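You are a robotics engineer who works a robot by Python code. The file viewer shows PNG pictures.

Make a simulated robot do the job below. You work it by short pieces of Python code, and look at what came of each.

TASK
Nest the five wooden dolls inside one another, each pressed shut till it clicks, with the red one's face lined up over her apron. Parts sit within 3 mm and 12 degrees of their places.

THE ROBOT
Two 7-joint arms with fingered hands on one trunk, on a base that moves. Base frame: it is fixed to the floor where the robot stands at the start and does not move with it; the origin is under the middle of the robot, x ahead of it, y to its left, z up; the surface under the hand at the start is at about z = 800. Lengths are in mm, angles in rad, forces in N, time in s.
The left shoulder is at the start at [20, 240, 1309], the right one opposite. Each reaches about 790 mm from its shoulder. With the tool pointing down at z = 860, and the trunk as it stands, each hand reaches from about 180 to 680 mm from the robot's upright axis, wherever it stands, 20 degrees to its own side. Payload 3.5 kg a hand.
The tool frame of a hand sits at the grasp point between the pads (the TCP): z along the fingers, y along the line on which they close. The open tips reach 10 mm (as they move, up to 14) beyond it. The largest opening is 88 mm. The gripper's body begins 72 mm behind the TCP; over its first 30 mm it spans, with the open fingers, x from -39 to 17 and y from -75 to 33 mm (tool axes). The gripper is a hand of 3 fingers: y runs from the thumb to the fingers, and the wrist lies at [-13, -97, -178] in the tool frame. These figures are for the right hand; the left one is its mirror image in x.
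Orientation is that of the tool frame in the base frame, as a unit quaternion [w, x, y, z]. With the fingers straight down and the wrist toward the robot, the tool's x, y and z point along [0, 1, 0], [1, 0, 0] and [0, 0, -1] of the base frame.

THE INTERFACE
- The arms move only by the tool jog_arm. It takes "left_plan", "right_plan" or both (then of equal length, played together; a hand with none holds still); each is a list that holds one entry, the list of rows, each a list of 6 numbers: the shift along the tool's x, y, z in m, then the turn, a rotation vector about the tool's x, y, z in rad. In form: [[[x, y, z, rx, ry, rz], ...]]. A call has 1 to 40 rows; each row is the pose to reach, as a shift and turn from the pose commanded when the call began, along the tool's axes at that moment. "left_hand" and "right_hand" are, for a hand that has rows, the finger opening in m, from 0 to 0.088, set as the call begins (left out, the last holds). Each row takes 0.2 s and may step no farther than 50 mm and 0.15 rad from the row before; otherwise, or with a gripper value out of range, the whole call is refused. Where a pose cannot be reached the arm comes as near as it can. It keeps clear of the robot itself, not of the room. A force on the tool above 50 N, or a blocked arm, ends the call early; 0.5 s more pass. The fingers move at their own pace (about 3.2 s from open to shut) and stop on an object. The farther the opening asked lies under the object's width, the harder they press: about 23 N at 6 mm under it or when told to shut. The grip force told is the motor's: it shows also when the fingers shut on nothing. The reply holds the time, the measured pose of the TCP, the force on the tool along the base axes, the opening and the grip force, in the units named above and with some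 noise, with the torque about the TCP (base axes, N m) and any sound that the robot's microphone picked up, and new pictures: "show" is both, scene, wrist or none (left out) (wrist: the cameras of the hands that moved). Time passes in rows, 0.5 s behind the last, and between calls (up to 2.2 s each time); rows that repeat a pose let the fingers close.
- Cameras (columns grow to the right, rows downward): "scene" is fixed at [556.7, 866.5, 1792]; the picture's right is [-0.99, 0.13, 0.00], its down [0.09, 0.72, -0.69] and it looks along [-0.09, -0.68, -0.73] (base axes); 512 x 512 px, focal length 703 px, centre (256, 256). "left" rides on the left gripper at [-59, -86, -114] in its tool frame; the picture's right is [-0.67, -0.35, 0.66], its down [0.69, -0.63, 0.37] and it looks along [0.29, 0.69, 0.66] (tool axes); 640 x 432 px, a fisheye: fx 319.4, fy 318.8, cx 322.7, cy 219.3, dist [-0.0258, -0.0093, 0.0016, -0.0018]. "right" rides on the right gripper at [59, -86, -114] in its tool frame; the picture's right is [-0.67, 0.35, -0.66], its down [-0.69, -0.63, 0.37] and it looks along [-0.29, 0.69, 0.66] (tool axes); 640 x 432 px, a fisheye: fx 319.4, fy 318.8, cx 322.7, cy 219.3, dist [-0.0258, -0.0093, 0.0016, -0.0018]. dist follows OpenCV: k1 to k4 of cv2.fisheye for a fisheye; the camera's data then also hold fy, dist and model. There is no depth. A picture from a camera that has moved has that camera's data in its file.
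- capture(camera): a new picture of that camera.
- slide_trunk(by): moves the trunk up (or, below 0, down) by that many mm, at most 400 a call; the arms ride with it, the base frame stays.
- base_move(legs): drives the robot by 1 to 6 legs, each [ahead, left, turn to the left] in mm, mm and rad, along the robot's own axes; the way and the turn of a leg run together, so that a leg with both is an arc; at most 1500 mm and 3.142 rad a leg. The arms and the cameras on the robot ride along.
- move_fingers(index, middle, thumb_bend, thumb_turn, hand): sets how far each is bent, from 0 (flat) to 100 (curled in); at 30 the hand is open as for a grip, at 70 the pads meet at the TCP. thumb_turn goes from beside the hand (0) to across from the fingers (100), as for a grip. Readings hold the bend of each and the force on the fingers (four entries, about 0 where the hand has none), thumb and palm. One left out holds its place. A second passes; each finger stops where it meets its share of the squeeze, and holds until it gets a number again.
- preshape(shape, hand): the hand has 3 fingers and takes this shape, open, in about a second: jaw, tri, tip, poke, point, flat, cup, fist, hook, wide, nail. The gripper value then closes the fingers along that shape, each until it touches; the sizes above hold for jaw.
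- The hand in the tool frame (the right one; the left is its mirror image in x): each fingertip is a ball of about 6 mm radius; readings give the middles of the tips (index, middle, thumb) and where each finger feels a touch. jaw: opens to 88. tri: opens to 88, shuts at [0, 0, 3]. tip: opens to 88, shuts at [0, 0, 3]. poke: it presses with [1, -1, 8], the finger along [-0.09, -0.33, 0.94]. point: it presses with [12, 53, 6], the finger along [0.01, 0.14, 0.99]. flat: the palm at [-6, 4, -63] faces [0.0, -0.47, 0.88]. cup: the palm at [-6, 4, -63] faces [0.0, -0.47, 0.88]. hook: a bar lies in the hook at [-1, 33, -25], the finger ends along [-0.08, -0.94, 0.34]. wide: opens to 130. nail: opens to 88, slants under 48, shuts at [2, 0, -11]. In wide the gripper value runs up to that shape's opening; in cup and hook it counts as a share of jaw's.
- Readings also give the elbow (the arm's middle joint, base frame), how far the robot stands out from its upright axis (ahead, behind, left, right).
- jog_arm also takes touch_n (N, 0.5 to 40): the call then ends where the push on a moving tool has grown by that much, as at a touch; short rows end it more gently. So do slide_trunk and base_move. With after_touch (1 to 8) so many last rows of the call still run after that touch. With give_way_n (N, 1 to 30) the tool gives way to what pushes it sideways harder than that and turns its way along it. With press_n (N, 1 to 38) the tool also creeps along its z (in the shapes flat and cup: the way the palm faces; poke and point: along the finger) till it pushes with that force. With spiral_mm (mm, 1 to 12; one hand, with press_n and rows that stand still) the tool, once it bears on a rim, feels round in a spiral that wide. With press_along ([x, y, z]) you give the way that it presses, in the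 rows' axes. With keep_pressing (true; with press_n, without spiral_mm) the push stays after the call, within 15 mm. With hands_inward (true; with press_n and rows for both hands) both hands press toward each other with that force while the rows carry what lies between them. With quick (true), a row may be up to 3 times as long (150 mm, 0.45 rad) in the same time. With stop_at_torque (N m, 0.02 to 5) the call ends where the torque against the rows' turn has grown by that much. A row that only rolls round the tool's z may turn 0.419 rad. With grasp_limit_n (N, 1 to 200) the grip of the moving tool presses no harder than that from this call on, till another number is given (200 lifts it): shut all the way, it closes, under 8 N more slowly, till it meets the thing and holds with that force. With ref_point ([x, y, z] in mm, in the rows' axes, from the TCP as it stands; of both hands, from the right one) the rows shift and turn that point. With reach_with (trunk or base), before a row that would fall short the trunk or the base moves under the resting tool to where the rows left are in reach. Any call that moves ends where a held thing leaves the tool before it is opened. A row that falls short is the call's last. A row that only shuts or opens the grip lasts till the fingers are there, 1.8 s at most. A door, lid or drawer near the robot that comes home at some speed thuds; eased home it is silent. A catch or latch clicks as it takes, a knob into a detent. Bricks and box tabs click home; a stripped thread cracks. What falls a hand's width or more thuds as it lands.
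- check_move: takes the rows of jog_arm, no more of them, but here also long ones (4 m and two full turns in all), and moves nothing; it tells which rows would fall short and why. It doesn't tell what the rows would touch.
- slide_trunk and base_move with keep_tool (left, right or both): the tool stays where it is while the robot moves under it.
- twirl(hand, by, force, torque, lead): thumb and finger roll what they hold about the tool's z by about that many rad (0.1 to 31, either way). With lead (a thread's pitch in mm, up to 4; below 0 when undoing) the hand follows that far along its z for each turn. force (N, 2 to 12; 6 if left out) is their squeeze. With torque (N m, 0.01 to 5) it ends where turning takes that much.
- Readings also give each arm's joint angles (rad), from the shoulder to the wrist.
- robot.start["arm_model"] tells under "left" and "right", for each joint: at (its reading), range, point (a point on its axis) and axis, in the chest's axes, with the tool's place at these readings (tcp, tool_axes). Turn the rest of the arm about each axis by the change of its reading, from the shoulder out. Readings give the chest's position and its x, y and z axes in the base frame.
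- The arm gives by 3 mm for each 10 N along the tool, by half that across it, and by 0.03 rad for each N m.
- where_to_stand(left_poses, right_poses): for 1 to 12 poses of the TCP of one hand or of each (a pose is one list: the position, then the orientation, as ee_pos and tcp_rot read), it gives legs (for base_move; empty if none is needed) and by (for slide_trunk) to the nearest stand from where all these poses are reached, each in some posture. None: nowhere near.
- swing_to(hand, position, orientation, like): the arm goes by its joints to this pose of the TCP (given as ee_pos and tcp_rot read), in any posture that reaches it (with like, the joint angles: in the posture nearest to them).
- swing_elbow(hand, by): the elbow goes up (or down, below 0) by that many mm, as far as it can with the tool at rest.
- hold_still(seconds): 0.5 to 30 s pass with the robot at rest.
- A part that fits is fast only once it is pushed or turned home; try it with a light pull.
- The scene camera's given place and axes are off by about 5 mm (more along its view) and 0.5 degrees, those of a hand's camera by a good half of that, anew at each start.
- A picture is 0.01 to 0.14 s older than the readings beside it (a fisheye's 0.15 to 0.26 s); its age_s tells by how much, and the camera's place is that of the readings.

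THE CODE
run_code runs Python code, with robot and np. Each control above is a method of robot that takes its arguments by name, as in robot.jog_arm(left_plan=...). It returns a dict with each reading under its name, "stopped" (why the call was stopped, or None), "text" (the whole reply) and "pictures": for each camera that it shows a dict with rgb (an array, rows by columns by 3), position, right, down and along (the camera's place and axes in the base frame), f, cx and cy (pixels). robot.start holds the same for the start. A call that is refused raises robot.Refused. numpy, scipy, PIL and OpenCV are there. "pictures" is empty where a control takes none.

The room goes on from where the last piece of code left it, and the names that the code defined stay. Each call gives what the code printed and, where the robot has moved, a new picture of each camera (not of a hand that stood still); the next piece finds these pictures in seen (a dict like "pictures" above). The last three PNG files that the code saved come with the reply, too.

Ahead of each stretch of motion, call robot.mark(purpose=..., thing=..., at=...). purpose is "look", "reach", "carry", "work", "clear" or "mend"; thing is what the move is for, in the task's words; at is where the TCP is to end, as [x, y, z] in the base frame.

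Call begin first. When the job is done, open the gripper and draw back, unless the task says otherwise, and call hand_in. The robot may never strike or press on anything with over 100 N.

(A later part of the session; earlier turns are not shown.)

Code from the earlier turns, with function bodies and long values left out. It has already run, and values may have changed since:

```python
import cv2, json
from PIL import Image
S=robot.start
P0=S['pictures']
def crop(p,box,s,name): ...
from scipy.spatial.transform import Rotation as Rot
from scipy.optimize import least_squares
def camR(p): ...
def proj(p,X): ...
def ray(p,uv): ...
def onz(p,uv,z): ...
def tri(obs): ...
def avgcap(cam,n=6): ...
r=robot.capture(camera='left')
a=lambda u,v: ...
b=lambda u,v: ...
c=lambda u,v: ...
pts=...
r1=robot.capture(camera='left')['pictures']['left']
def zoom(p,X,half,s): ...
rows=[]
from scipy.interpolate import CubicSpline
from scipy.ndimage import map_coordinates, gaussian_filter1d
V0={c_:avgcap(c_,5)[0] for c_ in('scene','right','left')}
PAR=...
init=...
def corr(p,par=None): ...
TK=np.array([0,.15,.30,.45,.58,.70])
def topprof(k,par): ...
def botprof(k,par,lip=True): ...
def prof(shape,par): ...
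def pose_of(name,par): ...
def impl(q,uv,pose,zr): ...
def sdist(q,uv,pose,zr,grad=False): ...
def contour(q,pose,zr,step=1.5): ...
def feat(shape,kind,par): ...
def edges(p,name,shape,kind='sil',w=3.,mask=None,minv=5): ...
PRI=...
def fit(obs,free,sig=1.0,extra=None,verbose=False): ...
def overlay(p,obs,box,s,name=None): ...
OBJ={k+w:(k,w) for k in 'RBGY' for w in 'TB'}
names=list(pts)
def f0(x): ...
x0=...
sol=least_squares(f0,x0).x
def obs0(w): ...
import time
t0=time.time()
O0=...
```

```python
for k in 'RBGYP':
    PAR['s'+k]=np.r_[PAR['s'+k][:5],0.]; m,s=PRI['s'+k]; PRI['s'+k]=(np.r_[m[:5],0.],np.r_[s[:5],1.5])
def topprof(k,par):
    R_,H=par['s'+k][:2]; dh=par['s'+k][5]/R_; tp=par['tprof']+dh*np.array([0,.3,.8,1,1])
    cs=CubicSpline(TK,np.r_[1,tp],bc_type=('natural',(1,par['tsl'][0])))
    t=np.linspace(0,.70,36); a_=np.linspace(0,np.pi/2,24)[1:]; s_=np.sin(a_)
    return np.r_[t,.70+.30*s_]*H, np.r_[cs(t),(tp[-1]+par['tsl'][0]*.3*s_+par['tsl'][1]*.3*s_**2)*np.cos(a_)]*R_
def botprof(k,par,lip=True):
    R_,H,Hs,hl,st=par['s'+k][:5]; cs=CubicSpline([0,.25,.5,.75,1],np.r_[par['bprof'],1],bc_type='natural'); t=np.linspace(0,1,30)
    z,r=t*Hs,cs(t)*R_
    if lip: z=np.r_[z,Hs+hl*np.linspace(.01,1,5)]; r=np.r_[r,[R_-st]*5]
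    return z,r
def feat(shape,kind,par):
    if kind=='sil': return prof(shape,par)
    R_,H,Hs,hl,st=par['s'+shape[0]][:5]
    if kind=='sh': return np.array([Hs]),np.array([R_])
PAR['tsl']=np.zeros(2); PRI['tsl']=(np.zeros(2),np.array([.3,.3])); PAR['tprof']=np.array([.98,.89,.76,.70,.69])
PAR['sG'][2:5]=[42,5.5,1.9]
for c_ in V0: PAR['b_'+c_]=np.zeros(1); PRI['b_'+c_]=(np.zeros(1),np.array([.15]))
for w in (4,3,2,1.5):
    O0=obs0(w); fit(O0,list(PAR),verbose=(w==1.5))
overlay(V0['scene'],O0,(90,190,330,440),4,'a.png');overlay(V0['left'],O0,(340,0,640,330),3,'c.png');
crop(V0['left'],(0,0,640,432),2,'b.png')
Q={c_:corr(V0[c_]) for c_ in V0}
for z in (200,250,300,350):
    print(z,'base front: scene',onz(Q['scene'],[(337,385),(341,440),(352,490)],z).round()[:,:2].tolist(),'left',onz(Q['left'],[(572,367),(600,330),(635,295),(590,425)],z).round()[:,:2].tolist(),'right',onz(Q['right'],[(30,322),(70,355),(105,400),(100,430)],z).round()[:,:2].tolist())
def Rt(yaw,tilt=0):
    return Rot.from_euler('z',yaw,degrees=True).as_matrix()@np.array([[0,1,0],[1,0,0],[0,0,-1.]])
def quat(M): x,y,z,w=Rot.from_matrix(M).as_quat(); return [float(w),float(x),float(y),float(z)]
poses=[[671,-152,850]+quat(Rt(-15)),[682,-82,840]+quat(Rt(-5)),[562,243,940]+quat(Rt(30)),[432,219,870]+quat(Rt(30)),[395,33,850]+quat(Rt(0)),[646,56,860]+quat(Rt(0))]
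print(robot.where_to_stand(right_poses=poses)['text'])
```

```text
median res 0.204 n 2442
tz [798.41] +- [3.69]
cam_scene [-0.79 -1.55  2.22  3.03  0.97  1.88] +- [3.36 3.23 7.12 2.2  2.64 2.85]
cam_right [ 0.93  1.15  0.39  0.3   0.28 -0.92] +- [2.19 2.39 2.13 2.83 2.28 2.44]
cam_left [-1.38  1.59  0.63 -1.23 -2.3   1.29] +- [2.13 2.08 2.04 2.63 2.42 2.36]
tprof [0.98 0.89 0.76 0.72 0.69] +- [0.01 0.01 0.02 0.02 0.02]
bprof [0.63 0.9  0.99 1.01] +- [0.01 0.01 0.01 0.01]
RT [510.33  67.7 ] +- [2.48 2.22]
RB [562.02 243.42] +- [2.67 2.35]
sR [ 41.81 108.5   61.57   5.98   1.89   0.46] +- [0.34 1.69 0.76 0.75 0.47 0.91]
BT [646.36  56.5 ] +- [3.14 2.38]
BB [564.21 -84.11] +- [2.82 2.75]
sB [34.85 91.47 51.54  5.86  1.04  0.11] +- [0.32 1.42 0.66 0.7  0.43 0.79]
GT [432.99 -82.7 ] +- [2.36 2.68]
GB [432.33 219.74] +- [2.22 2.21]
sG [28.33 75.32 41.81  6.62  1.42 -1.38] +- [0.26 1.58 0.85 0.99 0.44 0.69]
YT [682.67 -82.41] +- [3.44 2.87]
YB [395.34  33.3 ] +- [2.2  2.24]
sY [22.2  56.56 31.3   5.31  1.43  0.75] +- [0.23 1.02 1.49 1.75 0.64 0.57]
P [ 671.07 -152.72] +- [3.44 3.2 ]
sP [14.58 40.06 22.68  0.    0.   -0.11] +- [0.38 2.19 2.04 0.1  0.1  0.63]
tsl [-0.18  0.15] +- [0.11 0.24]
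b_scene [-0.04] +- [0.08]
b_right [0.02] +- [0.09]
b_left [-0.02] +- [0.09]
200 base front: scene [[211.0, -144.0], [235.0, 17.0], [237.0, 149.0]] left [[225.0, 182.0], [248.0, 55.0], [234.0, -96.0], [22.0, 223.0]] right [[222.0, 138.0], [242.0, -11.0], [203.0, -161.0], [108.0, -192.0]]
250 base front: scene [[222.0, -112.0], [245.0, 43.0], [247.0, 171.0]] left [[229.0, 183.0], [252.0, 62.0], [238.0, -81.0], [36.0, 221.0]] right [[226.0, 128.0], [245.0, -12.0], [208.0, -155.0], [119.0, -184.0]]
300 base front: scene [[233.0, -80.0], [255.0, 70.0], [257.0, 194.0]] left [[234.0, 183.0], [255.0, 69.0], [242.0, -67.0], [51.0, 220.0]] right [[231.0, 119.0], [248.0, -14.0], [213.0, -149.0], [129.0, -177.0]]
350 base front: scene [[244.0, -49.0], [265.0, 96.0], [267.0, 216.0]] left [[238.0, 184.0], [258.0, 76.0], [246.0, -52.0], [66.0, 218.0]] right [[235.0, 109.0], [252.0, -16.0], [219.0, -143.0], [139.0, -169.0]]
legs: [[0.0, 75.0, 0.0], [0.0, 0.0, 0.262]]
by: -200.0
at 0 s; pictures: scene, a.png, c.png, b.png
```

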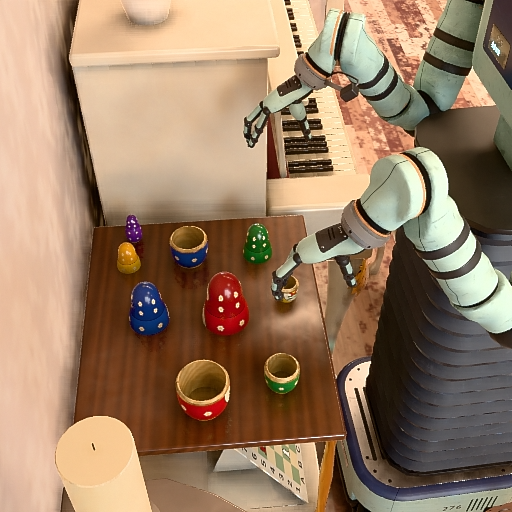

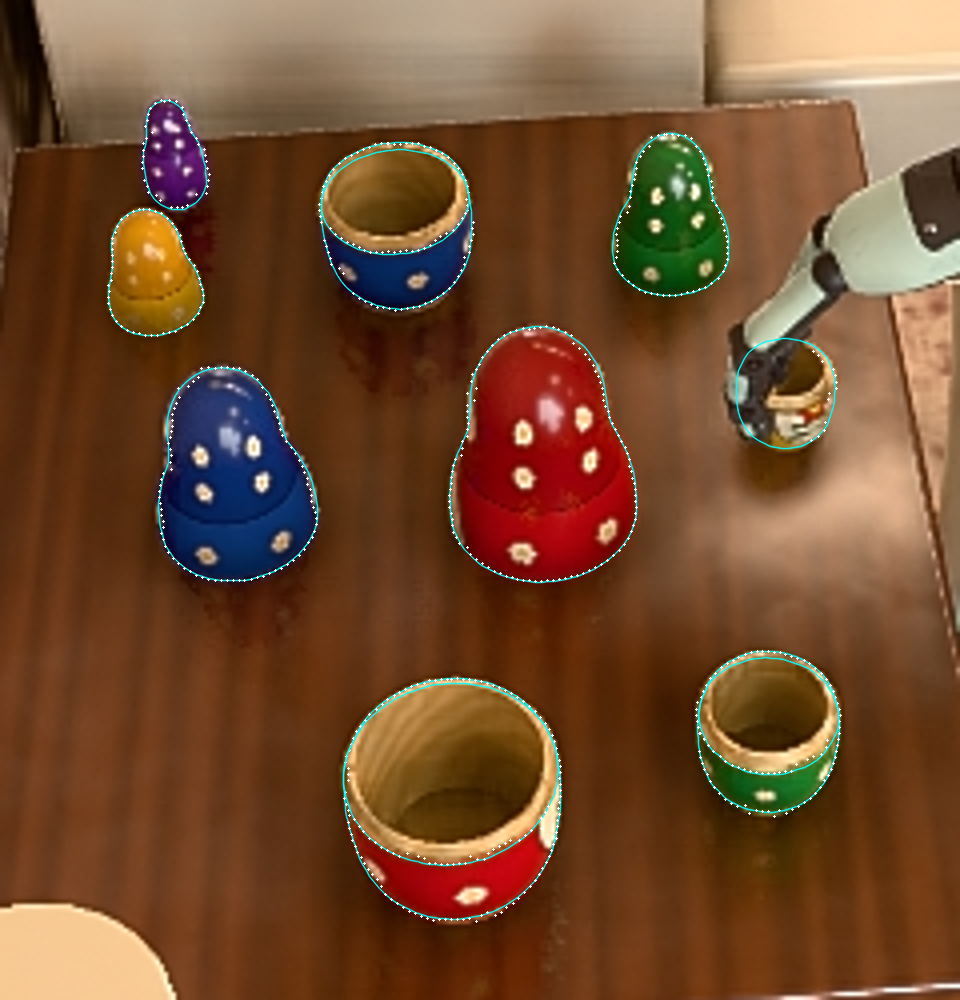

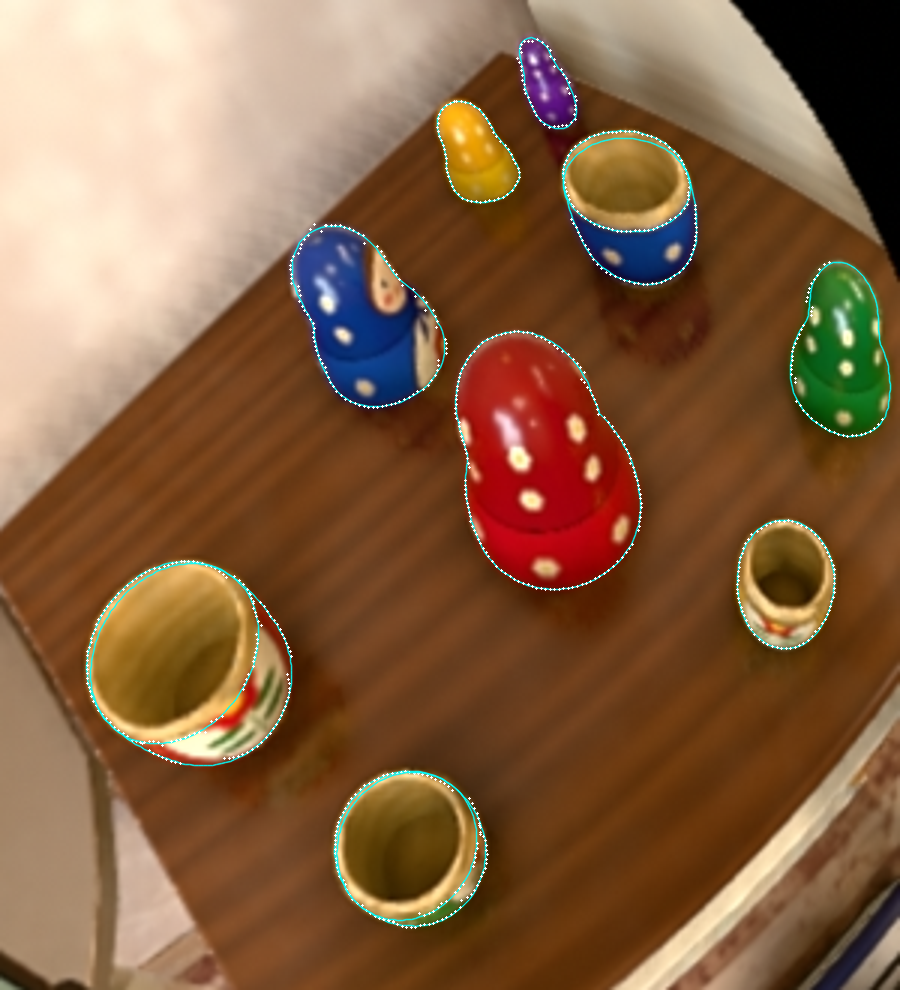

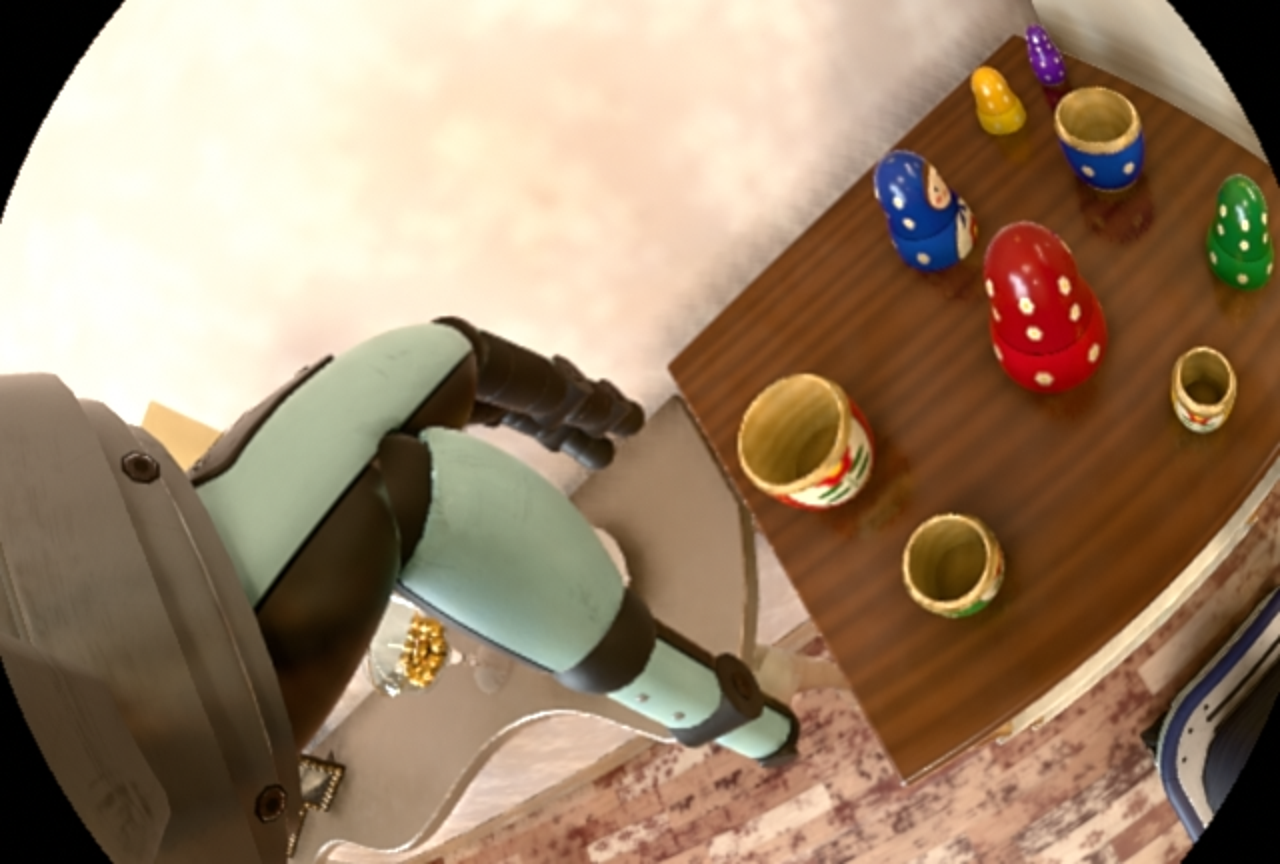

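```python
def unwrap(p,name,shape,sz=3,sa=4):
    q=corr(p); o,M=pose_of(name,PAR); z,r=prof(shape,PAR); zz=np.arange(z[-1],0,-1/sz); rr=np.interp(zz,z,r); dr=np.gradient(rr,zz)
    az=np.radians(np.arange(0,360,1/sa)); A,Z=np.meshgrid(az,zz); RR=rr[:,None]+0*A
    X=np.stack([RR*np.cos(A),RR*np.sin(A),Z],-1).reshape(-1,3)@M.T+o
    N=np.stack([np.cos(A),np.sin(A),-dr[:,None]+0*A],-1).reshape(-1,3)@M.T
    vis=((q['position']-X)*N).sum(1)>0; uv=proj(q,X)-.5
    im=cv2.remap(p['rgb'],uv[:,0].reshape(A.shape).astype('f4'),uv[:,1].reshape(A.shape).astype('f4'),cv2.INTER_CUBIC)*vis.reshape(A.shape)[...,None].astype(np.uint8)
    im=np.ascontiguousarray(im)
    for d in range(0,360,10):
        cv2.line(im,(d*sa,0),(d*sa,12 if d%30==0 else 6),(255,255,255),1)
        if d%30==0: cv2.putText(im,str(d),(d*sa+2,24),0,.45,(255,255,255),1)
    return im
Image.fromarray(np.vstack([unwrap(V0[c_],'RT',('R','T')) for c_ in V0]+[unwrap(V0[c_],'RB',('R','B')) for c_ in V0])).save('a.png')
Image.fromarray(np.vstack([unwrap(V0[c_],'BT',('B','T')) for c_ in V0])).save('b.png')
print('floor seen by left cam',onz(Q['left'],[(220,428),(300,428),(400,428),(500,428),(580,428),(400,345)],0).round())
print('console front',onz(Q['left'],[(165,422),(215,410),(280,356),(375,320)],750).round())
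print('candle',tri([(Q['scene'],(95,447)),(Q['left'],(68,215))]))
```

```text
floor seen by left cam [[ 852. 2111.    0.]
 [ 619. 1370.    0.]
 [ 399.  855.    0.]
 [ 185.  505.    0.]
 [ -18.  264.    0.]
 [ 712.  680.    0.]]
console front [[ 629. 1266.  750.]
 [ 565.  903.  750.]
 [ 583.  612.  750.]
 [ 521.  390.  750.]]
candle (array([ 666.83151215,  523.26029776, 1200.6370689 ]), [array([-3. , -3.6]), array([0.3, 3.1])])
at 0 s; pictures: a.png, b.png
```

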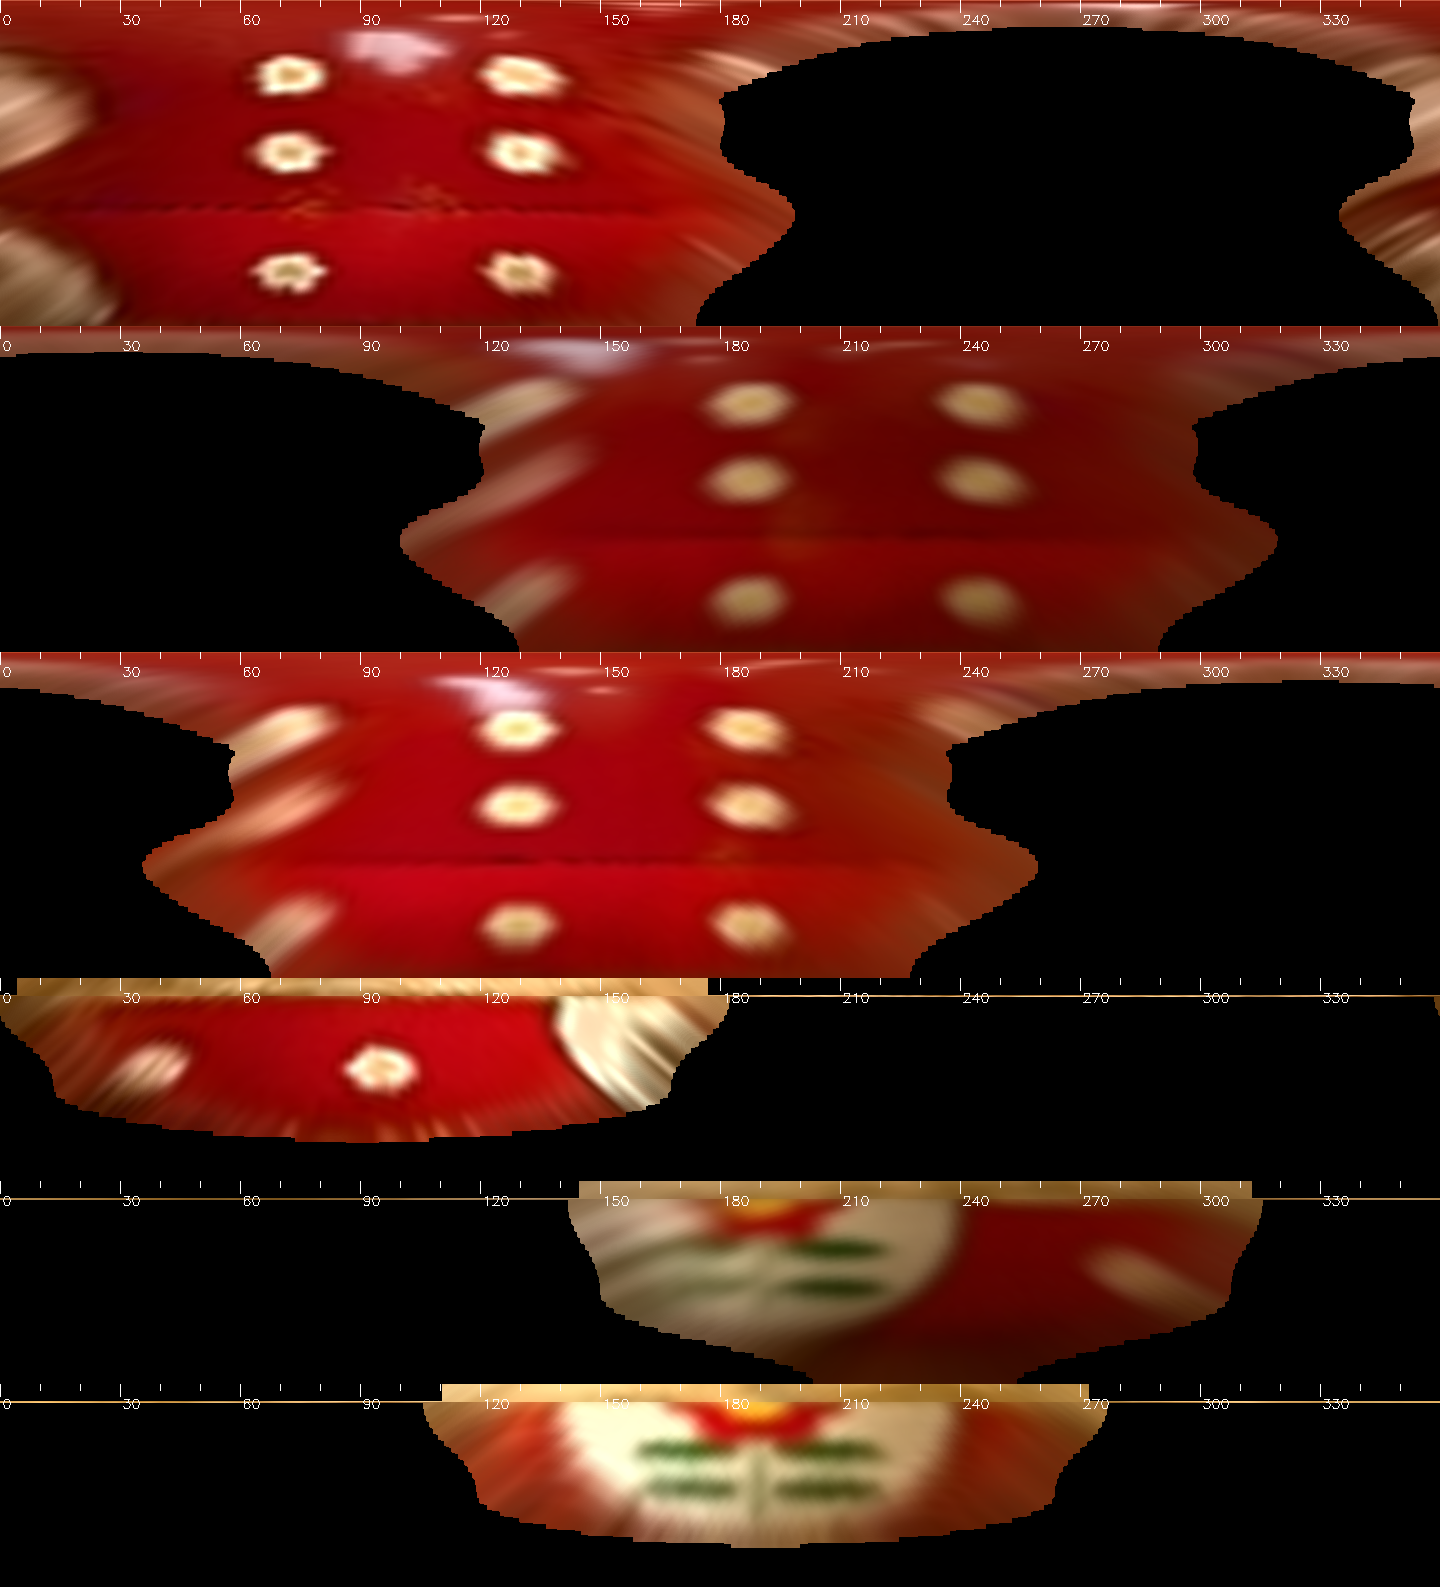

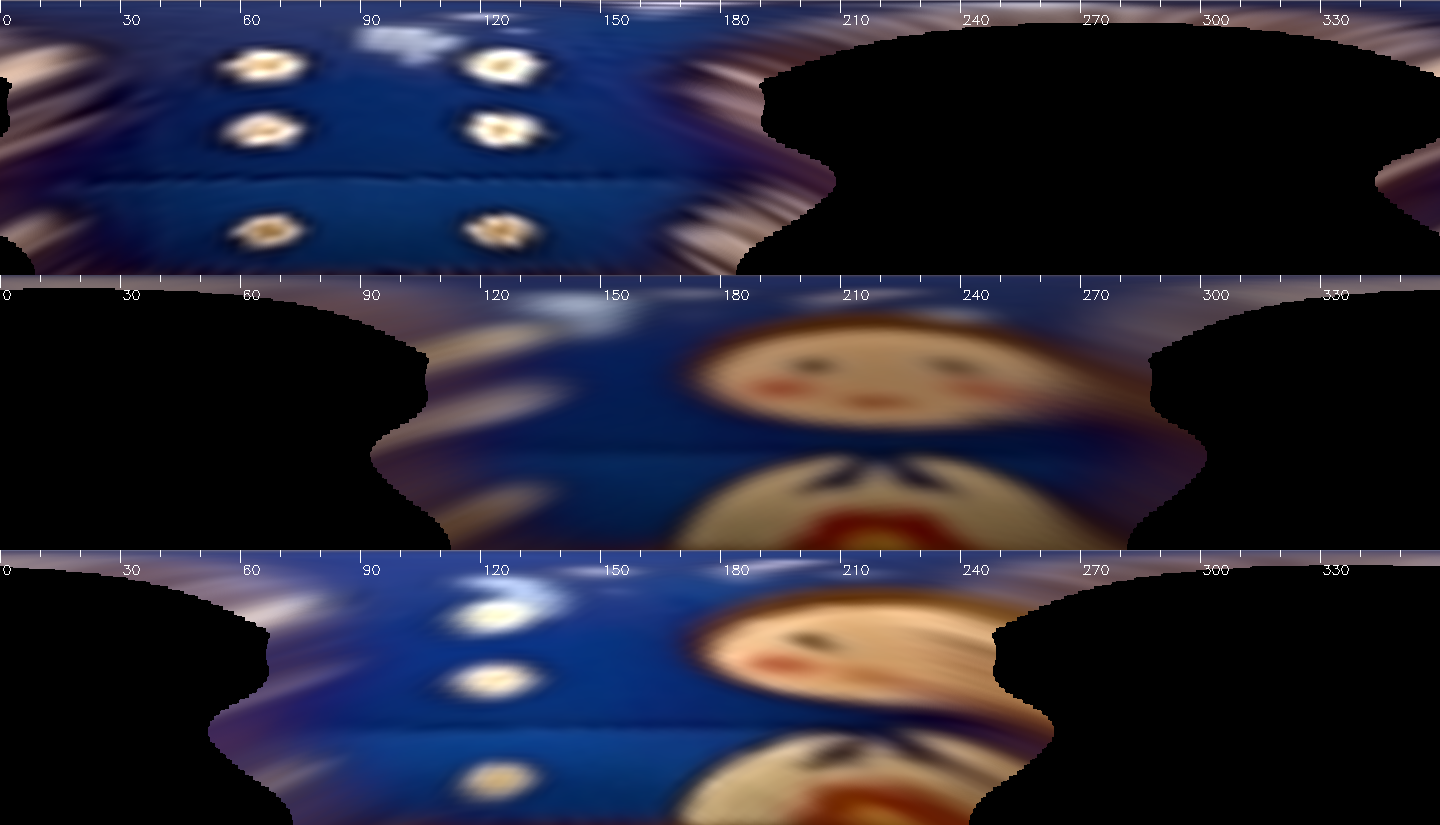

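```python
def q2R(q): return Rot.from_quat([q[1],q[2],q[3],q[0]]).as_matrix()
last=S
CMD={'right':(np.array(S['right_ee_pos'],float),q2R(S['right_tcp_rot'])),'left':(np.array(S['left_ee_pos'],float),q2R(S['left_tcp_rot']))}
def rows_for(poses,hand='right'):
    p0,R0=CMD[hand]
    return [[float(v) for v in np.r_[R0.T@(np.array(p)-p0)/1000,Rot.from_matrix(R0.T@M).as_rotvec()]] for p,M in poses]
def chk(way,st=(0,0,0,0),hand='right'):
    B=Rot.from_euler('z',st[2],degrees=True).as_matrix()
    poses=[(B.T@(np.array(w[:3])-[st[0],st[1],st[3]]),B.T@Rt(w[3])) for w in way]
    try: return robot.check_move(**{hand+'_plan':[rows_for(poses,hand)]})['text']
    except robot.Refused as e: return 'REF '+str(e)
for st in [(30,150,15,0),(30,150,15,-70),(40,120,10,0)]:
    print('==',st)
    print(chk([(671,-152,930,-15),(671,-152,845,-15),(671,-152,930,-15),(395,33,940,0),(395,33,845,0),(395,33,920,0),(682,-82,900,-5),(682,-82,835,-5),(395,33,920,0),(432,219,950,30),(432,219,870,30),(433,-82,920,10),(433,-82,850,10)],st))
    for y0 in (140,120,100,80):
        print(y0,chk([(562,243,1000,30),(510,68,950,y0),(510,68,865,y0),(510,68,1030,y0),(536,155,1040,y0-75),(562,243,1040,y0-149),(562,243,925,y0-149)],st))
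```

```text
== (30, 150, 15, 0)
every row is in reach
right fingertips at the last pose, as now bent (base frame): [[378.0, -328.0, 849.0], [378.0, -342.0, 848.0], [279.0, -324.0, 850.0]]
140 every row is in reach
right fingertips at the last pose, as now bent (base frame): [[584.0, -64.0, 924.0], [579.0, -77.0, 923.0], [492.0, -28.0, 925.0]]
120 every row is in reach
right fingertips at the last pose, as now bent (base frame): [[576.0, -79.0, 924.0], [567.0, -89.0, 923.0], [501.0, -13.0, 925.0]]
100 every row is in reach
right fingertips at the last pose, as now bent (base frame): [[563.0, -90.0, 924.0], [551.0, -97.0, 923.0], [515.0, -3.0, 925.0]]
80 right hand would fall short: row 7 (row 7: the arm is stretched; short by 19.0 mm and 0.0 rad; the last pose is in reach with the trunk moved by -150.0 mm; with reach_with the robot looks for a place from which the rows are in reach)
right fingertips at the last pose, as now bent (base frame): [[547.0, -96.0, 924.0], [534.0, -99.0, 923.0], [532.0, 2.0, 925.0]]
== (30, 150, 15, -70)
every row is in reach
right fingertips at the last pose, as now bent (base frame): [[378.0, -328.0, 919.0], [378.0, -342.0, 918.0], [279.0, -324.0, 920.0]]
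140 every row is in reach
right fingertips at the last pose, as now bent (base frame): [[584.0, -64.0, 994.0], [579.0, -77.0, 993.0], [491.0, -28.0, 995.0]]
120 every row is in reach
right fingertips at the last pose, as now bent (base frame): [[576.0, -79.0, 994.0], [567.0, -89.0, 993.0], [501.0, -13.0, 995.0]]
100 every row is in reach
right fingertips at the last pose, as now bent (base frame): [[563.0, -90.0, 994.0], [551.0, -97.0, 993.0], [515.0, -3.0, 995.0]]
80 every row is in reach
right fingertips at the last pose, as now bent (base frame): [[547.0, -96.0, 994.0], [533.0, -99.0, 993.0], [532.0, 2.0, 995.0]]
== (40, 120, 10, 0)
every row is in reach
right fingertips at the last pose, as now bent (base frame): [[400.0, -262.0, 849.0], [401.0, -276.0, 848.0], [301.0, -267.0, 850.0]]
140 every row is in reach
right fingertips at the last pose, as now bent (base frame): [[583.0, 19.0, 924.0], [579.0, 5.0, 923.0], [487.0, 46.0, 925.0]]
120 every row is in reach
right fingertips at the last pose, as now bent (base frame): [[576.0, 3.0, 924.0], [568.0, -8.0, 923.0], [496.0, 62.0, 925.0]]
100 right hand would fall short: row 7 (row 7: the arm is stretched; short by 20.0 mm and 0.0 rad; the last pose is in reach with the trunk moved by -150.0 mm; with reach_with the robot looks for a place from which the rows are in reach)
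right fingertips at the last pose, as now bent (base frame): [[564.0, -9.0, 924.0], [553.0, -17.0, 923.0], [509.0, 73.0, 925.0]]
80 right hand would fall short: row 6, 7 (row 6: the arm would meet the robot's body; short by 5.0 mm and 0.07 rad; the last pose is in reach with the trunk moved by -200.0 mm; with reach_with the robot looks for a place from which the rows are in reach)
right fingertips at the last pose, as now bent (base frame): [[549.0, -17.0, 924.0], [535.0, -21.0, 923.0], [525.0, 79.0, 925.0]]
at 0 s; pictures: scene
```

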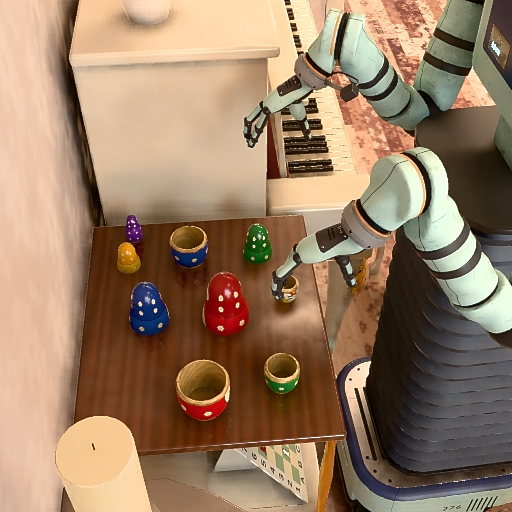

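```python
robot.mark(purpose='reach',thing='smallest (purple) doll',at=[671,-153,850])
last=robot.base_move(legs=[[52,170,0.262]])
print(last['text'])
```

```text
time: 2.8
left_ee_pos: [350.7, 520.4, 1073.8]
left_tcp_rot: [0.0, 0.61, 0.793, -0.002]
left_wrist_force: [-0.5, -0.2, 0.1]
left_moment: [0.04, 0.01, 0.04]
left_opening: 87.8
left_gripper_force: 0.1
left_shape: jaw
left_bend: [30.0, 30.0, 30.0, 97.0]
left_finger forces: [0.0, 0.0, 0.0, 0.0, 0.0, 0.0]
left_fingertips: [[-5.2, 49.5, 1.6], [8.7, 50.4, 2.9], [0.3, -50.2, 0.8]]
left_joint angles: [0.269, 0.227, 0.061, 2.323, 1.173, -2.477, 1.14]
left_elbow: [69.4, 498.4, 1031.9]
right_ee_pos: [434.4, 175.0, 1052.1]
right_tcp_rot: [0.001, 0.61, 0.792, -0.002]
right_wrist_force: [-0.9, -0.4, 0.2]
right_moment: [0.0, 0.01, 0.0]
right_opening: 87.7
right_gripper_force: 0.1
right_shape: jaw
right_bend: [30.0, 30.0, 30.0, 97.0]
right_finger forces: [0.0, 0.0, 0.0, 0.1, 0.1, 0.1]
right_fingertips: [[4.5, 49.6, 2.2], [-9.4, 49.5, 2.8], [-0.2, -49.9, 1.0]]
right_joint angles: [0.267, -0.07, -0.344, 2.236, 0.663, -2.396, 1.196]
right_elbow: [191.2, 7.9, 1024.8]
trunk travel left (down, up): [-382.0, 73.0]
robot x, y, heading: [26.2, 174.8, 0.26]
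stands out: [463.0, 260.0, 363.0, 299.0]
chest position: [6.8, 171.2, 1307.0]
chest axes: [[0.9665, 0.2562, -0.0171], [-0.2563, 0.9666, -0.0018], [0.0161, 0.0061, 0.9999]]
at 3 s; pictures: scene, right, left
```

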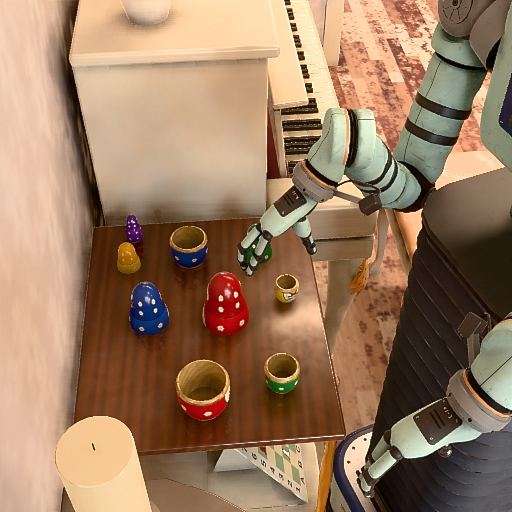

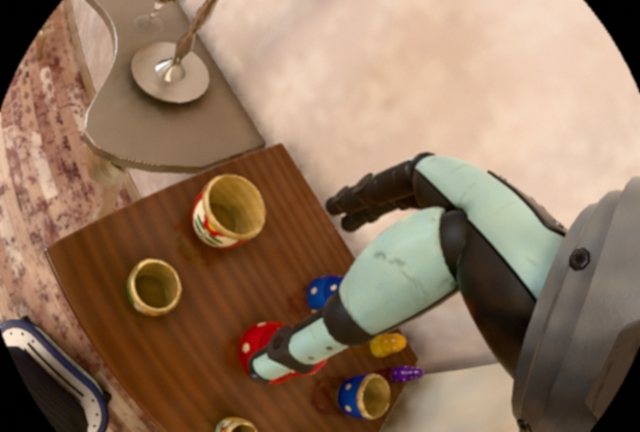

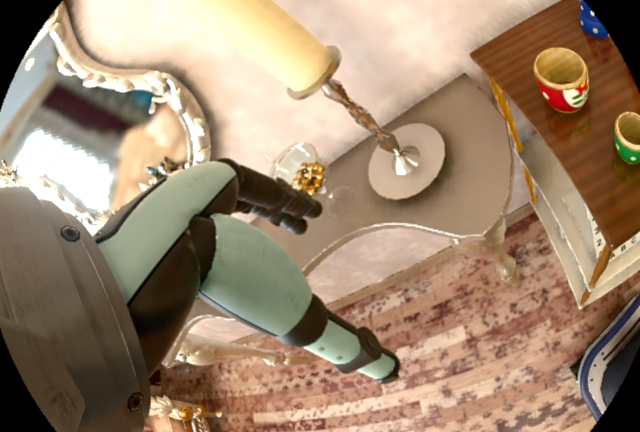

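```python
VIEWS={}
def view(cam,id_,n=4):
    p=avgcap(cam,n)[0]; p['cam']=cam; p['id']=id_ if cam!='scene' else None
    p['tcp']=(np.array(last['right_ee_pos']),q2R(last['right_tcp_rot'])); p['tips']=np.array(last['right_fingertips'])
    if cam!='scene': PAR['v_'+id_]=np.zeros(6); PRI['v_'+id_]=(np.zeros(6),np.array([.3,.3,.3,1.2,1.2,1.2]))
    VIEWS[id_]=p; return p
r1=view('right','r1'); s1=view('scene','s1'); l1=view('left','l1')
from scipy.spatial.transform import Slerp
def cur(): return np.array(last['right_ee_pos'],float),q2R(last['right_tcp_rot'])
def yawof(M): return np.degrees(np.arctan2(M[1,1],M[0,1]))
def path(way,vmax=42,wmax=.125,blend=25,ease=True):
    p0,R0=cur(); P=[p0]+[np.array(w[:3],float) for w in way]; Rs=[R0]
    for w in way: Rs.append(Rs[-1] if len(w)<4 else (Rt(w[3]) if np.isscalar(w[3]) else w[3]))
    Rs=Rot.from_matrix(Rs); L=[max(np.linalg.norm(P[i+1]-P[i])/vmax,(Rs[i].inv()*Rs[i+1]).magnitude()/wmax,1e-3) for i in range(len(way))]
    s=np.r_[0,np.cumsum(L)]; sl=Slerp(s,Rs); P=np.array(P); T=s[-1]
    n=max(2,int(np.ceil(T+(1.4 if ease else 0)))); v=np.ones(n)
    if ease and n>=4: v[0]=.55;v[-1]=.35;v[-2]=.7
    u=np.cumsum(v)/v.sum()*T; out=[]
    for t in u:
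        h=min(blend/vmax,t,T-t); tt=np.clip(np.linspace(t-h,t+h,9),0,T)
        out.append((np.array([np.interp(tt,s,P[:,k]).mean() for k in range(3)]),sl(tt).mean().as_matrix()))
    return out
def rep(r=None):
    r=r or last; M=q2R(r['right_tcp_rot'])
    print('t',r['time'],'pos',r['right_ee_pos'],'yaw',round(yawof(M),1),'zax',M[:2,2].round(3),'F',r['right_wrist_force'],'M',r['right_moment'],'open',r['right_opening'],'grip',r['right_gripper_force'],'ff',r['right_finger forces'],'tips',r['right_fingertips'],'elb',r['right_elbow'],'stop',r['stopped'])
    for k in r:
        if k not in S and not k.startswith('left'): print('   ',k,':',r[k])
def run(poses,hand=None,**kw):
    global last
    CMD['right']=cur()
    if hand is not None: kw['right_hand']=hand/1000
    last=robot.jog_arm(right_plan=[rows_for(poses)],**kw); rep(); return last
def go(way,hand=None,vmax=42,blend=25,**kw): return run(path(way,vmax,blend=blend),hand,**kw)
def stay(n,hand=None,**kw): return run([cur()]*n,hand,**kw)
robot.mark(purpose='reach',thing='smallest (purple) doll',at=[671,-153,850])
go([(650,-125,945,-18),(668,-150,900,-20)],hand=42)
```

```text
t 6.1 pos [667.9, -149.1, 900.5] yaw -20.1 zax [-0.005  0.004] F [-0.2, 0.2, 0.2] M [0.01, 0.01, 0.01] open 41.2 grip 0.1 ff [0.1, 0.1, 0.1, 0.0, 0.0, 0.0] tips [[4.0, 26.7, 3.1], [-9.0, 27.3, 2.9], [-0.3, -26.9, 2.0]] elb [284.5, -171.4, 1090.5] stop None
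    right joints allow a turn about the tool's z of : [1.222, -1.222]
at 6 s; pictures: scene, right, left
```

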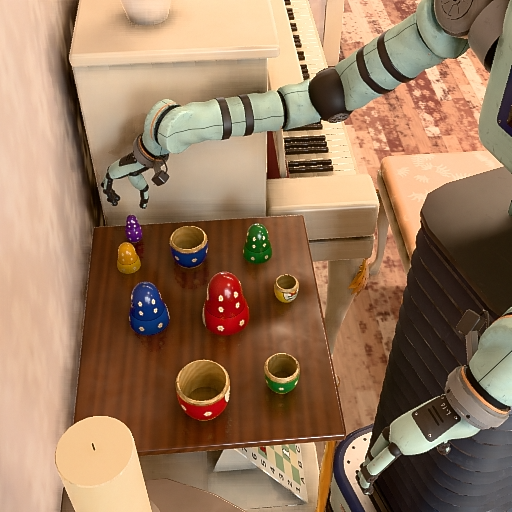

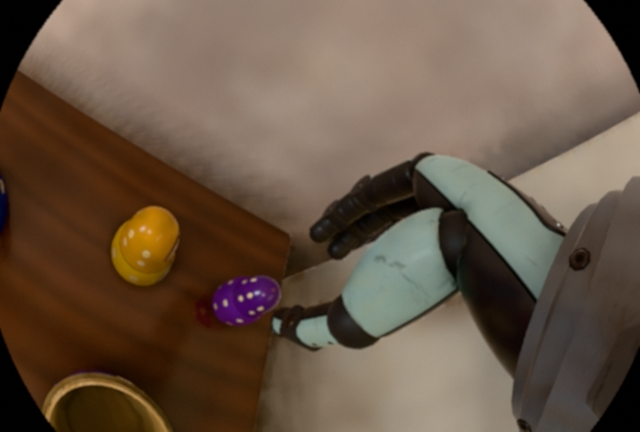

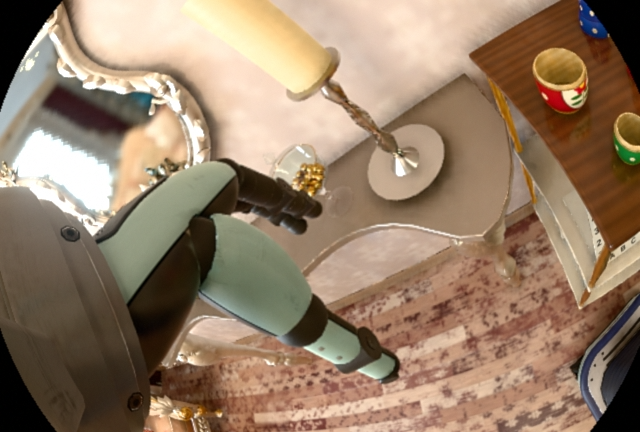

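```python
r2=view('right','r2'); s2=view('scene','s2')
from matplotlib.path import Path as MP
```

```text
Traceback (most recent call last):
  File "code10", line 3, in <module>
    from matplotlib.path import Path as MP
ModuleNotFoundError: No module named 'matplotlib'
at 6 s; pictures: none, as the robot has not moved
```

```python
def excl(*polys):
    def m(e): return np.array([all(cv2.pointPolygonTest(np.array(P_,np.float32),(float(a),float(b)),False)<0 for P_ in polys) for a,b in e],bool)
    return m
SPEC=[]
def add(p,name,shape=None,mask=None,sh=None):
    shape=shape or OBJ[name]; OBJ[name]=shape; SPEC.append((p,name,shape,'sil',mask))
    if sh or (sh is None and shape[1]=='B' and shape[0]!='Y'): SPEC.append((p,name,shape,'sh',mask))
base_objs=list(OBJ)
for n in base_objs:
    add(s2,n); add(V0['right'],n); add(V0['left'],n)
for n in('RB','GB','BB'): add(r1,n)
add(r1,'P'); add(l1,'RB'); add(r2,'P'); add(r2,'YT'); add(r2,'BB',sh=False)
def getobs(w,spec=None): return [edges(p,n,s,k,(min(w,2) if k!='sil' else w),m,minv=3) for p,n,s,k,m in (spec or SPEC)]
for w in (4,2.5,1.5):
    O=getobs(w); fit(O,list(PAR),verbose=(w==1.5))
def drawtips(p,im,box,s):
    q=corr(p); t,M=p['tcp']
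    for tp in p['tips']:
        X=t+M@tp; uv=proj(q,X)[0]; rad=6/np.linalg.norm(X-q['position'])*q['f']
        cv2.circle(im,tuple(int(v) for v in (uv-box[:2])*s),int(rad*s),(0,255,0),1,cv2.LINE_AA)
    return im
box=(90,170,400,370); Image.fromarray(drawtips(r2,overlay(r2,O,box,5),box,5)).save('a.png')
box=(85,150,185,290); Image.fromarray(drawtips(s2,overlay(s2,O,box,7),box,7)).save('b.png')
```

```text
median res 0.208 n 3358
tz [802.04] +- [2.13]
cam_scene [-0.72 -0.46  6.54  4.24  2.14  1.28] +- [2.75 2.74 2.78 1.97 1.94 1.77]
cam_right [-0.88  1.2  -0.67  4.06  0.4   2.07] +- [1.67 1.27 1.6  1.35 1.15 1.19]
cam_left [-2.77  2.57 -0.07 -0.72 -2.28  1.56] +- [1.69 1.48 1.65 1.72 1.91 1.4 ]
tprof [0.98 0.88 0.76 0.71 0.69] +- [0.01 0.01 0.02 0.02 0.02]
bprof [0.64 0.9  0.98 1.01] +- [0.01 0.   0.   0.  ]
RT [508.55  69.61] +- [1.18 1.28]
RB [560.1  244.47] +- [1.32 1.39]
sR [ 41.78 107.53  61.38   5.16   1.83   0.5 ] +- [0.14 1.41 0.5  0.61 0.4  0.82]
BT [643.94  58.43] +- [1.27 1.37]
BB [562.19 -81.56] +- [1.13 1.23]
sB [34.96 90.41 50.83  5.62  1.28  0.5 ] +- [0.13 1.2  0.47 0.59 0.4  0.72]
GT [431.61 -79.83] +- [1.08 1.2 ]
GB [431.05 220.86] +- [1.23 1.3 ]
sG [28.31 74.89 41.53  6.    1.25 -1.64] +- [0.13 1.44 0.71 0.94 0.37 0.62]
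YT [679.56 -79.16] +- [1.24 1.31]
YB [394.41  35.38] +- [1.11 1.21]
sY [22.3  56.42 29.03  5.24  1.13  0.51] +- [0.12 0.88 1.52 1.65 0.5  0.47]
P [ 668.29 -149.58] +- [1.21 1.33]
sP [14.82 38.49 23.88  0.    0.    0.13] +- [0.17 1.43 1.35 0.1  0.1  0.37]
tsl [-0.23  0.13] +- [0.1  0.22]
b_scene [-0.06] +- [0.07]
b_right [-0.03] +- [0.08]
b_left [-0.06] +- [0.07]
v_r1 [-0.25 -0.11 -0.37 -0.19  2.54  0.05] +- [0.28 0.28 0.28 0.86 0.93 0.74]
v_l1 [ 0.23  0.02  0.21 -0.65 -2.18  0.83] +- [0.28 0.28 0.29 0.97 0.9  1.05]
v_r2 [ 0.05 -0.01 -0.08 -0.53 -0.04 -0.63] +- [0.29 0.29 0.28 1.13 1.15 1.08]
at 6 s; pictures: a.png, b.png
```

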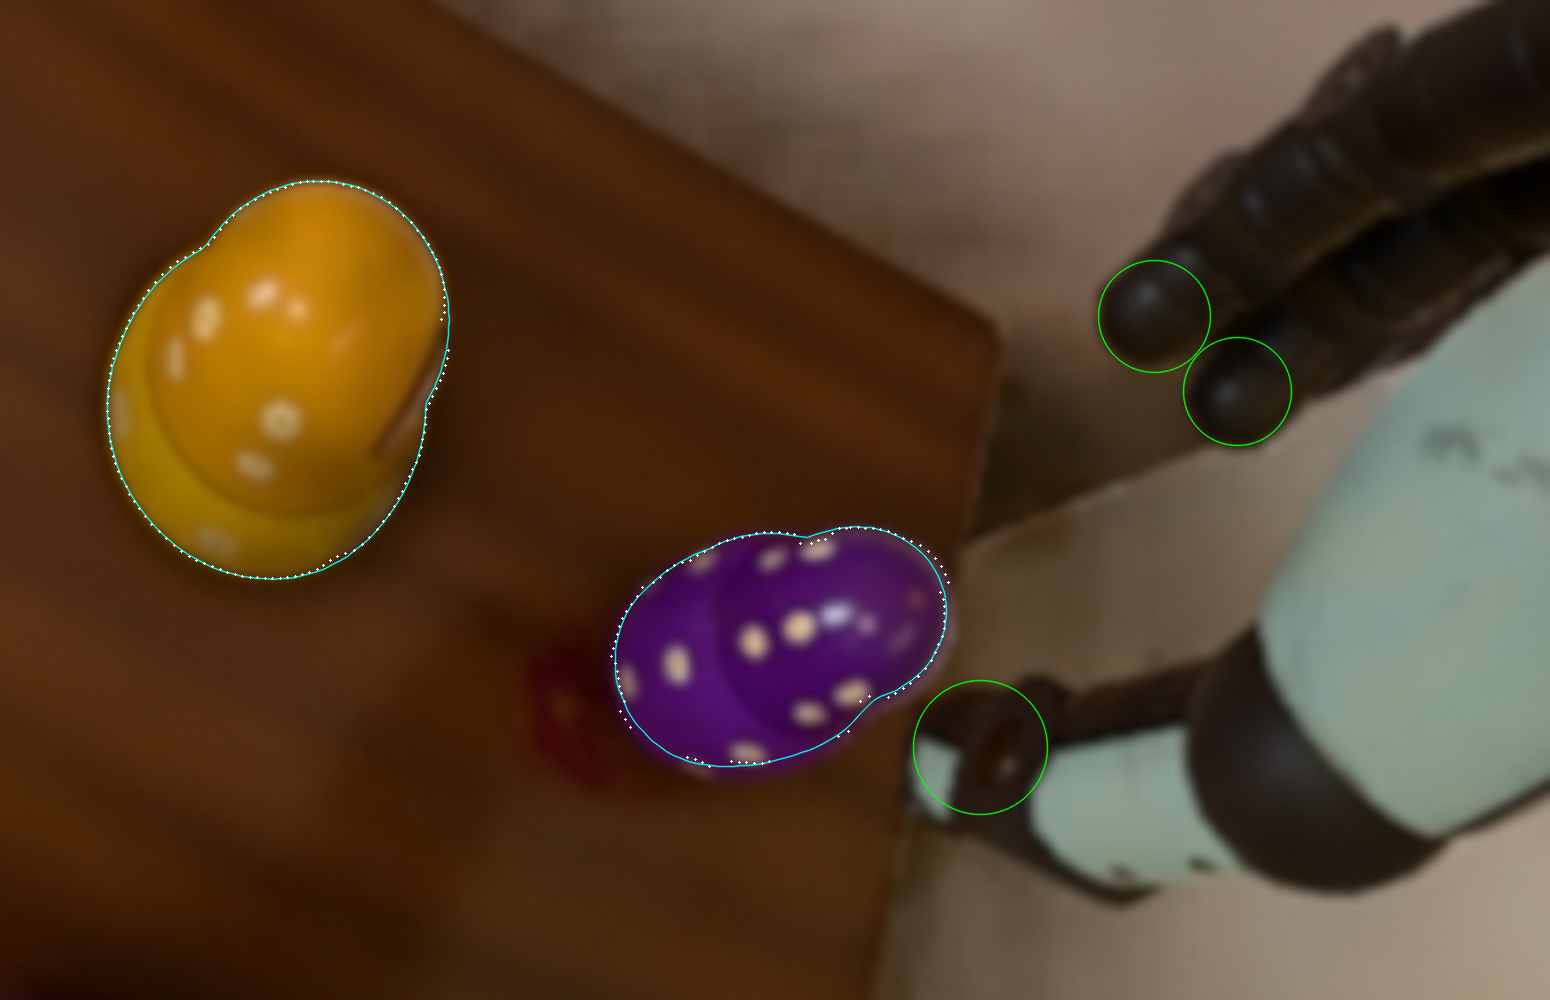

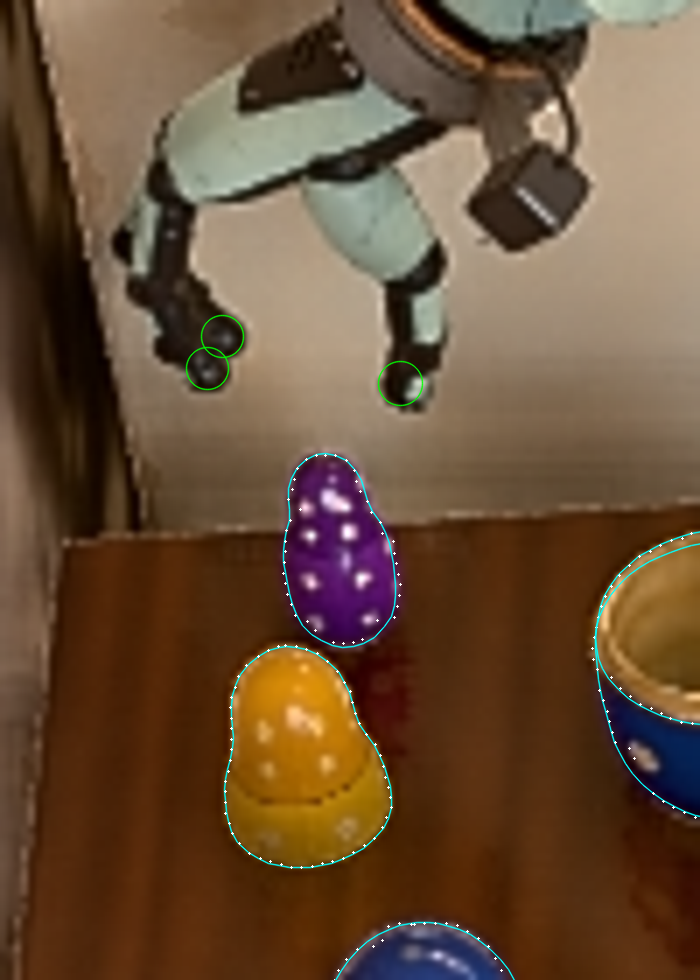

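```python
def tcp_for(obj,yaw,off=(-1.7,0)):
    return np.array(obj[:2])-(Rt(yaw)@[off[0],off[1],0])[:2]
t=tcp_for([668.3,-149.9],-20)
robot.mark(purpose='reach',thing='smallest (purple) doll',at=[t[0],t[1],850])
go([(t[0],t[1],850,-20)],vmax=22)
r3=view('right','r3')
stay(2,hand=0,grasp_limit_n=10)
```

```text
t 7.2 pos [668.1, -149.5, 848.8] yaw -20.1 zax [0.004 0.005] F [0.2, 0.2, 0.4] M [-0.01, 0.02, 0.01] open 41.2 grip 0.0 ff [0.0, 0.0, 0.0, 0.1, 0.1, 0.1] tips [[4.0, 26.7, 3.1], [-9.0, 27.3, 2.9], [-0.3, -26.9, 2.0]] elb [290.5, -155.6, 1088.2] stop None
    right joints allow a turn about the tool's z of : [0.873, -1.047]
t 9.1 pos [668.2, -149.5, 849.0] yaw -20.1 zax [0.004 0.005] F [0.0, -0.6, 0.5] M [0.0, 0.04, 0.0] open 13.8 grip 10.1 ff [4.4, 4.0, 0.0, 0.0, 7.6, 0.0] tips [[5.4, 9.2, 2.6], [-9.6, 14.1, 2.2], [-0.2, -14.0, 1.8]] elb [290.5, -155.6, 1088.2] stop None
    right_mean force : [-0.06, -0.13, 0.07]
    right_touch : [[2.9, 5.8, 2.8], [-8.0, 9.7, 3.6], [-1.0, -10.8, 2.4]]
    right joints allow a turn about the tool's z of : [0.873, -1.047]
at 9 s; pictures: scene, right
```

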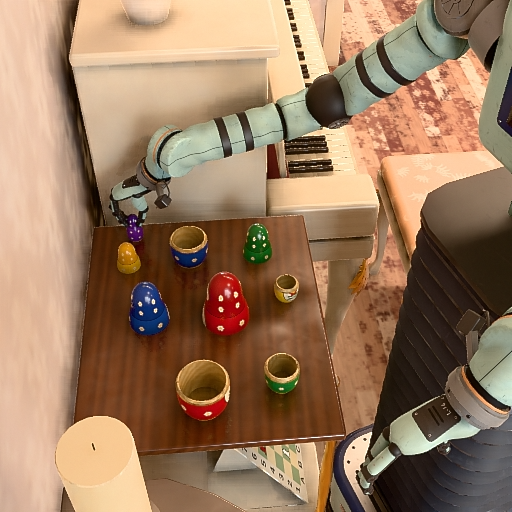

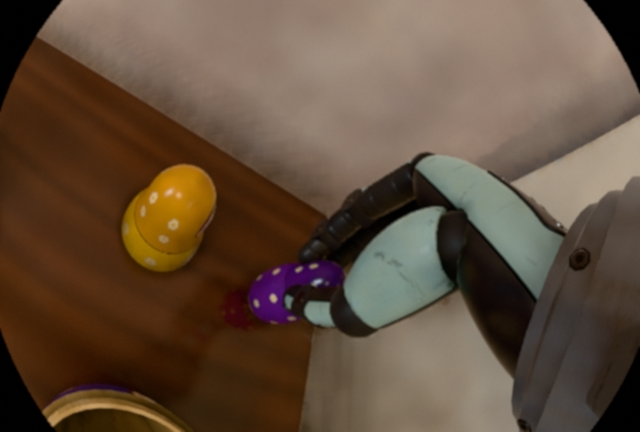

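```python
r4=view('right','r4'); s4=view('scene','s4')
add(r3,'YT')
def bright(p,box,s,g=.7):
    im=np.array(Image.fromarray(p['rgb']).crop(box).resize(((box[2]-box[0])*s,(box[3]-box[1])*s),Image.BICUBIC)); return np.ascontiguousarray((255*(im/255.)**g).astype(np.uint8))
def show(p,items,box,s,g=.7,tips=True):
    im=bright(p,box,s,g)
    for n in items:
        uv,_=contour(corr(p),pose_of(n,PAR),prof(OBJ[n],PAR))
        for e in uv: cv2.circle(im,tuple(int(v) for v in ((e-box[:2])*s).round()),1,(0,255,255),-1)
    return drawtips(p,im,box,s) if tips else im
def save(n,*rows):
    rows=[np.hstack(r) if isinstance(r,list) else r for r in rows]; W=max(r.shape[1] for r in rows)
    Image.fromarray(np.vstack([np.pad(r,((0,0),(0,W-r.shape[1]),(0,0))) for r in rows])).save(n)
box=(230,215,370,345)
save('a.png',[show(r3,['P'],box,6),show(r4,['P'],box,6)],[show(s2,['P'],(105,195,165,255),10),show(s4,['P'],(105,195,165,255),10)])
```

```text
at 9 s; pictures: a.png
```

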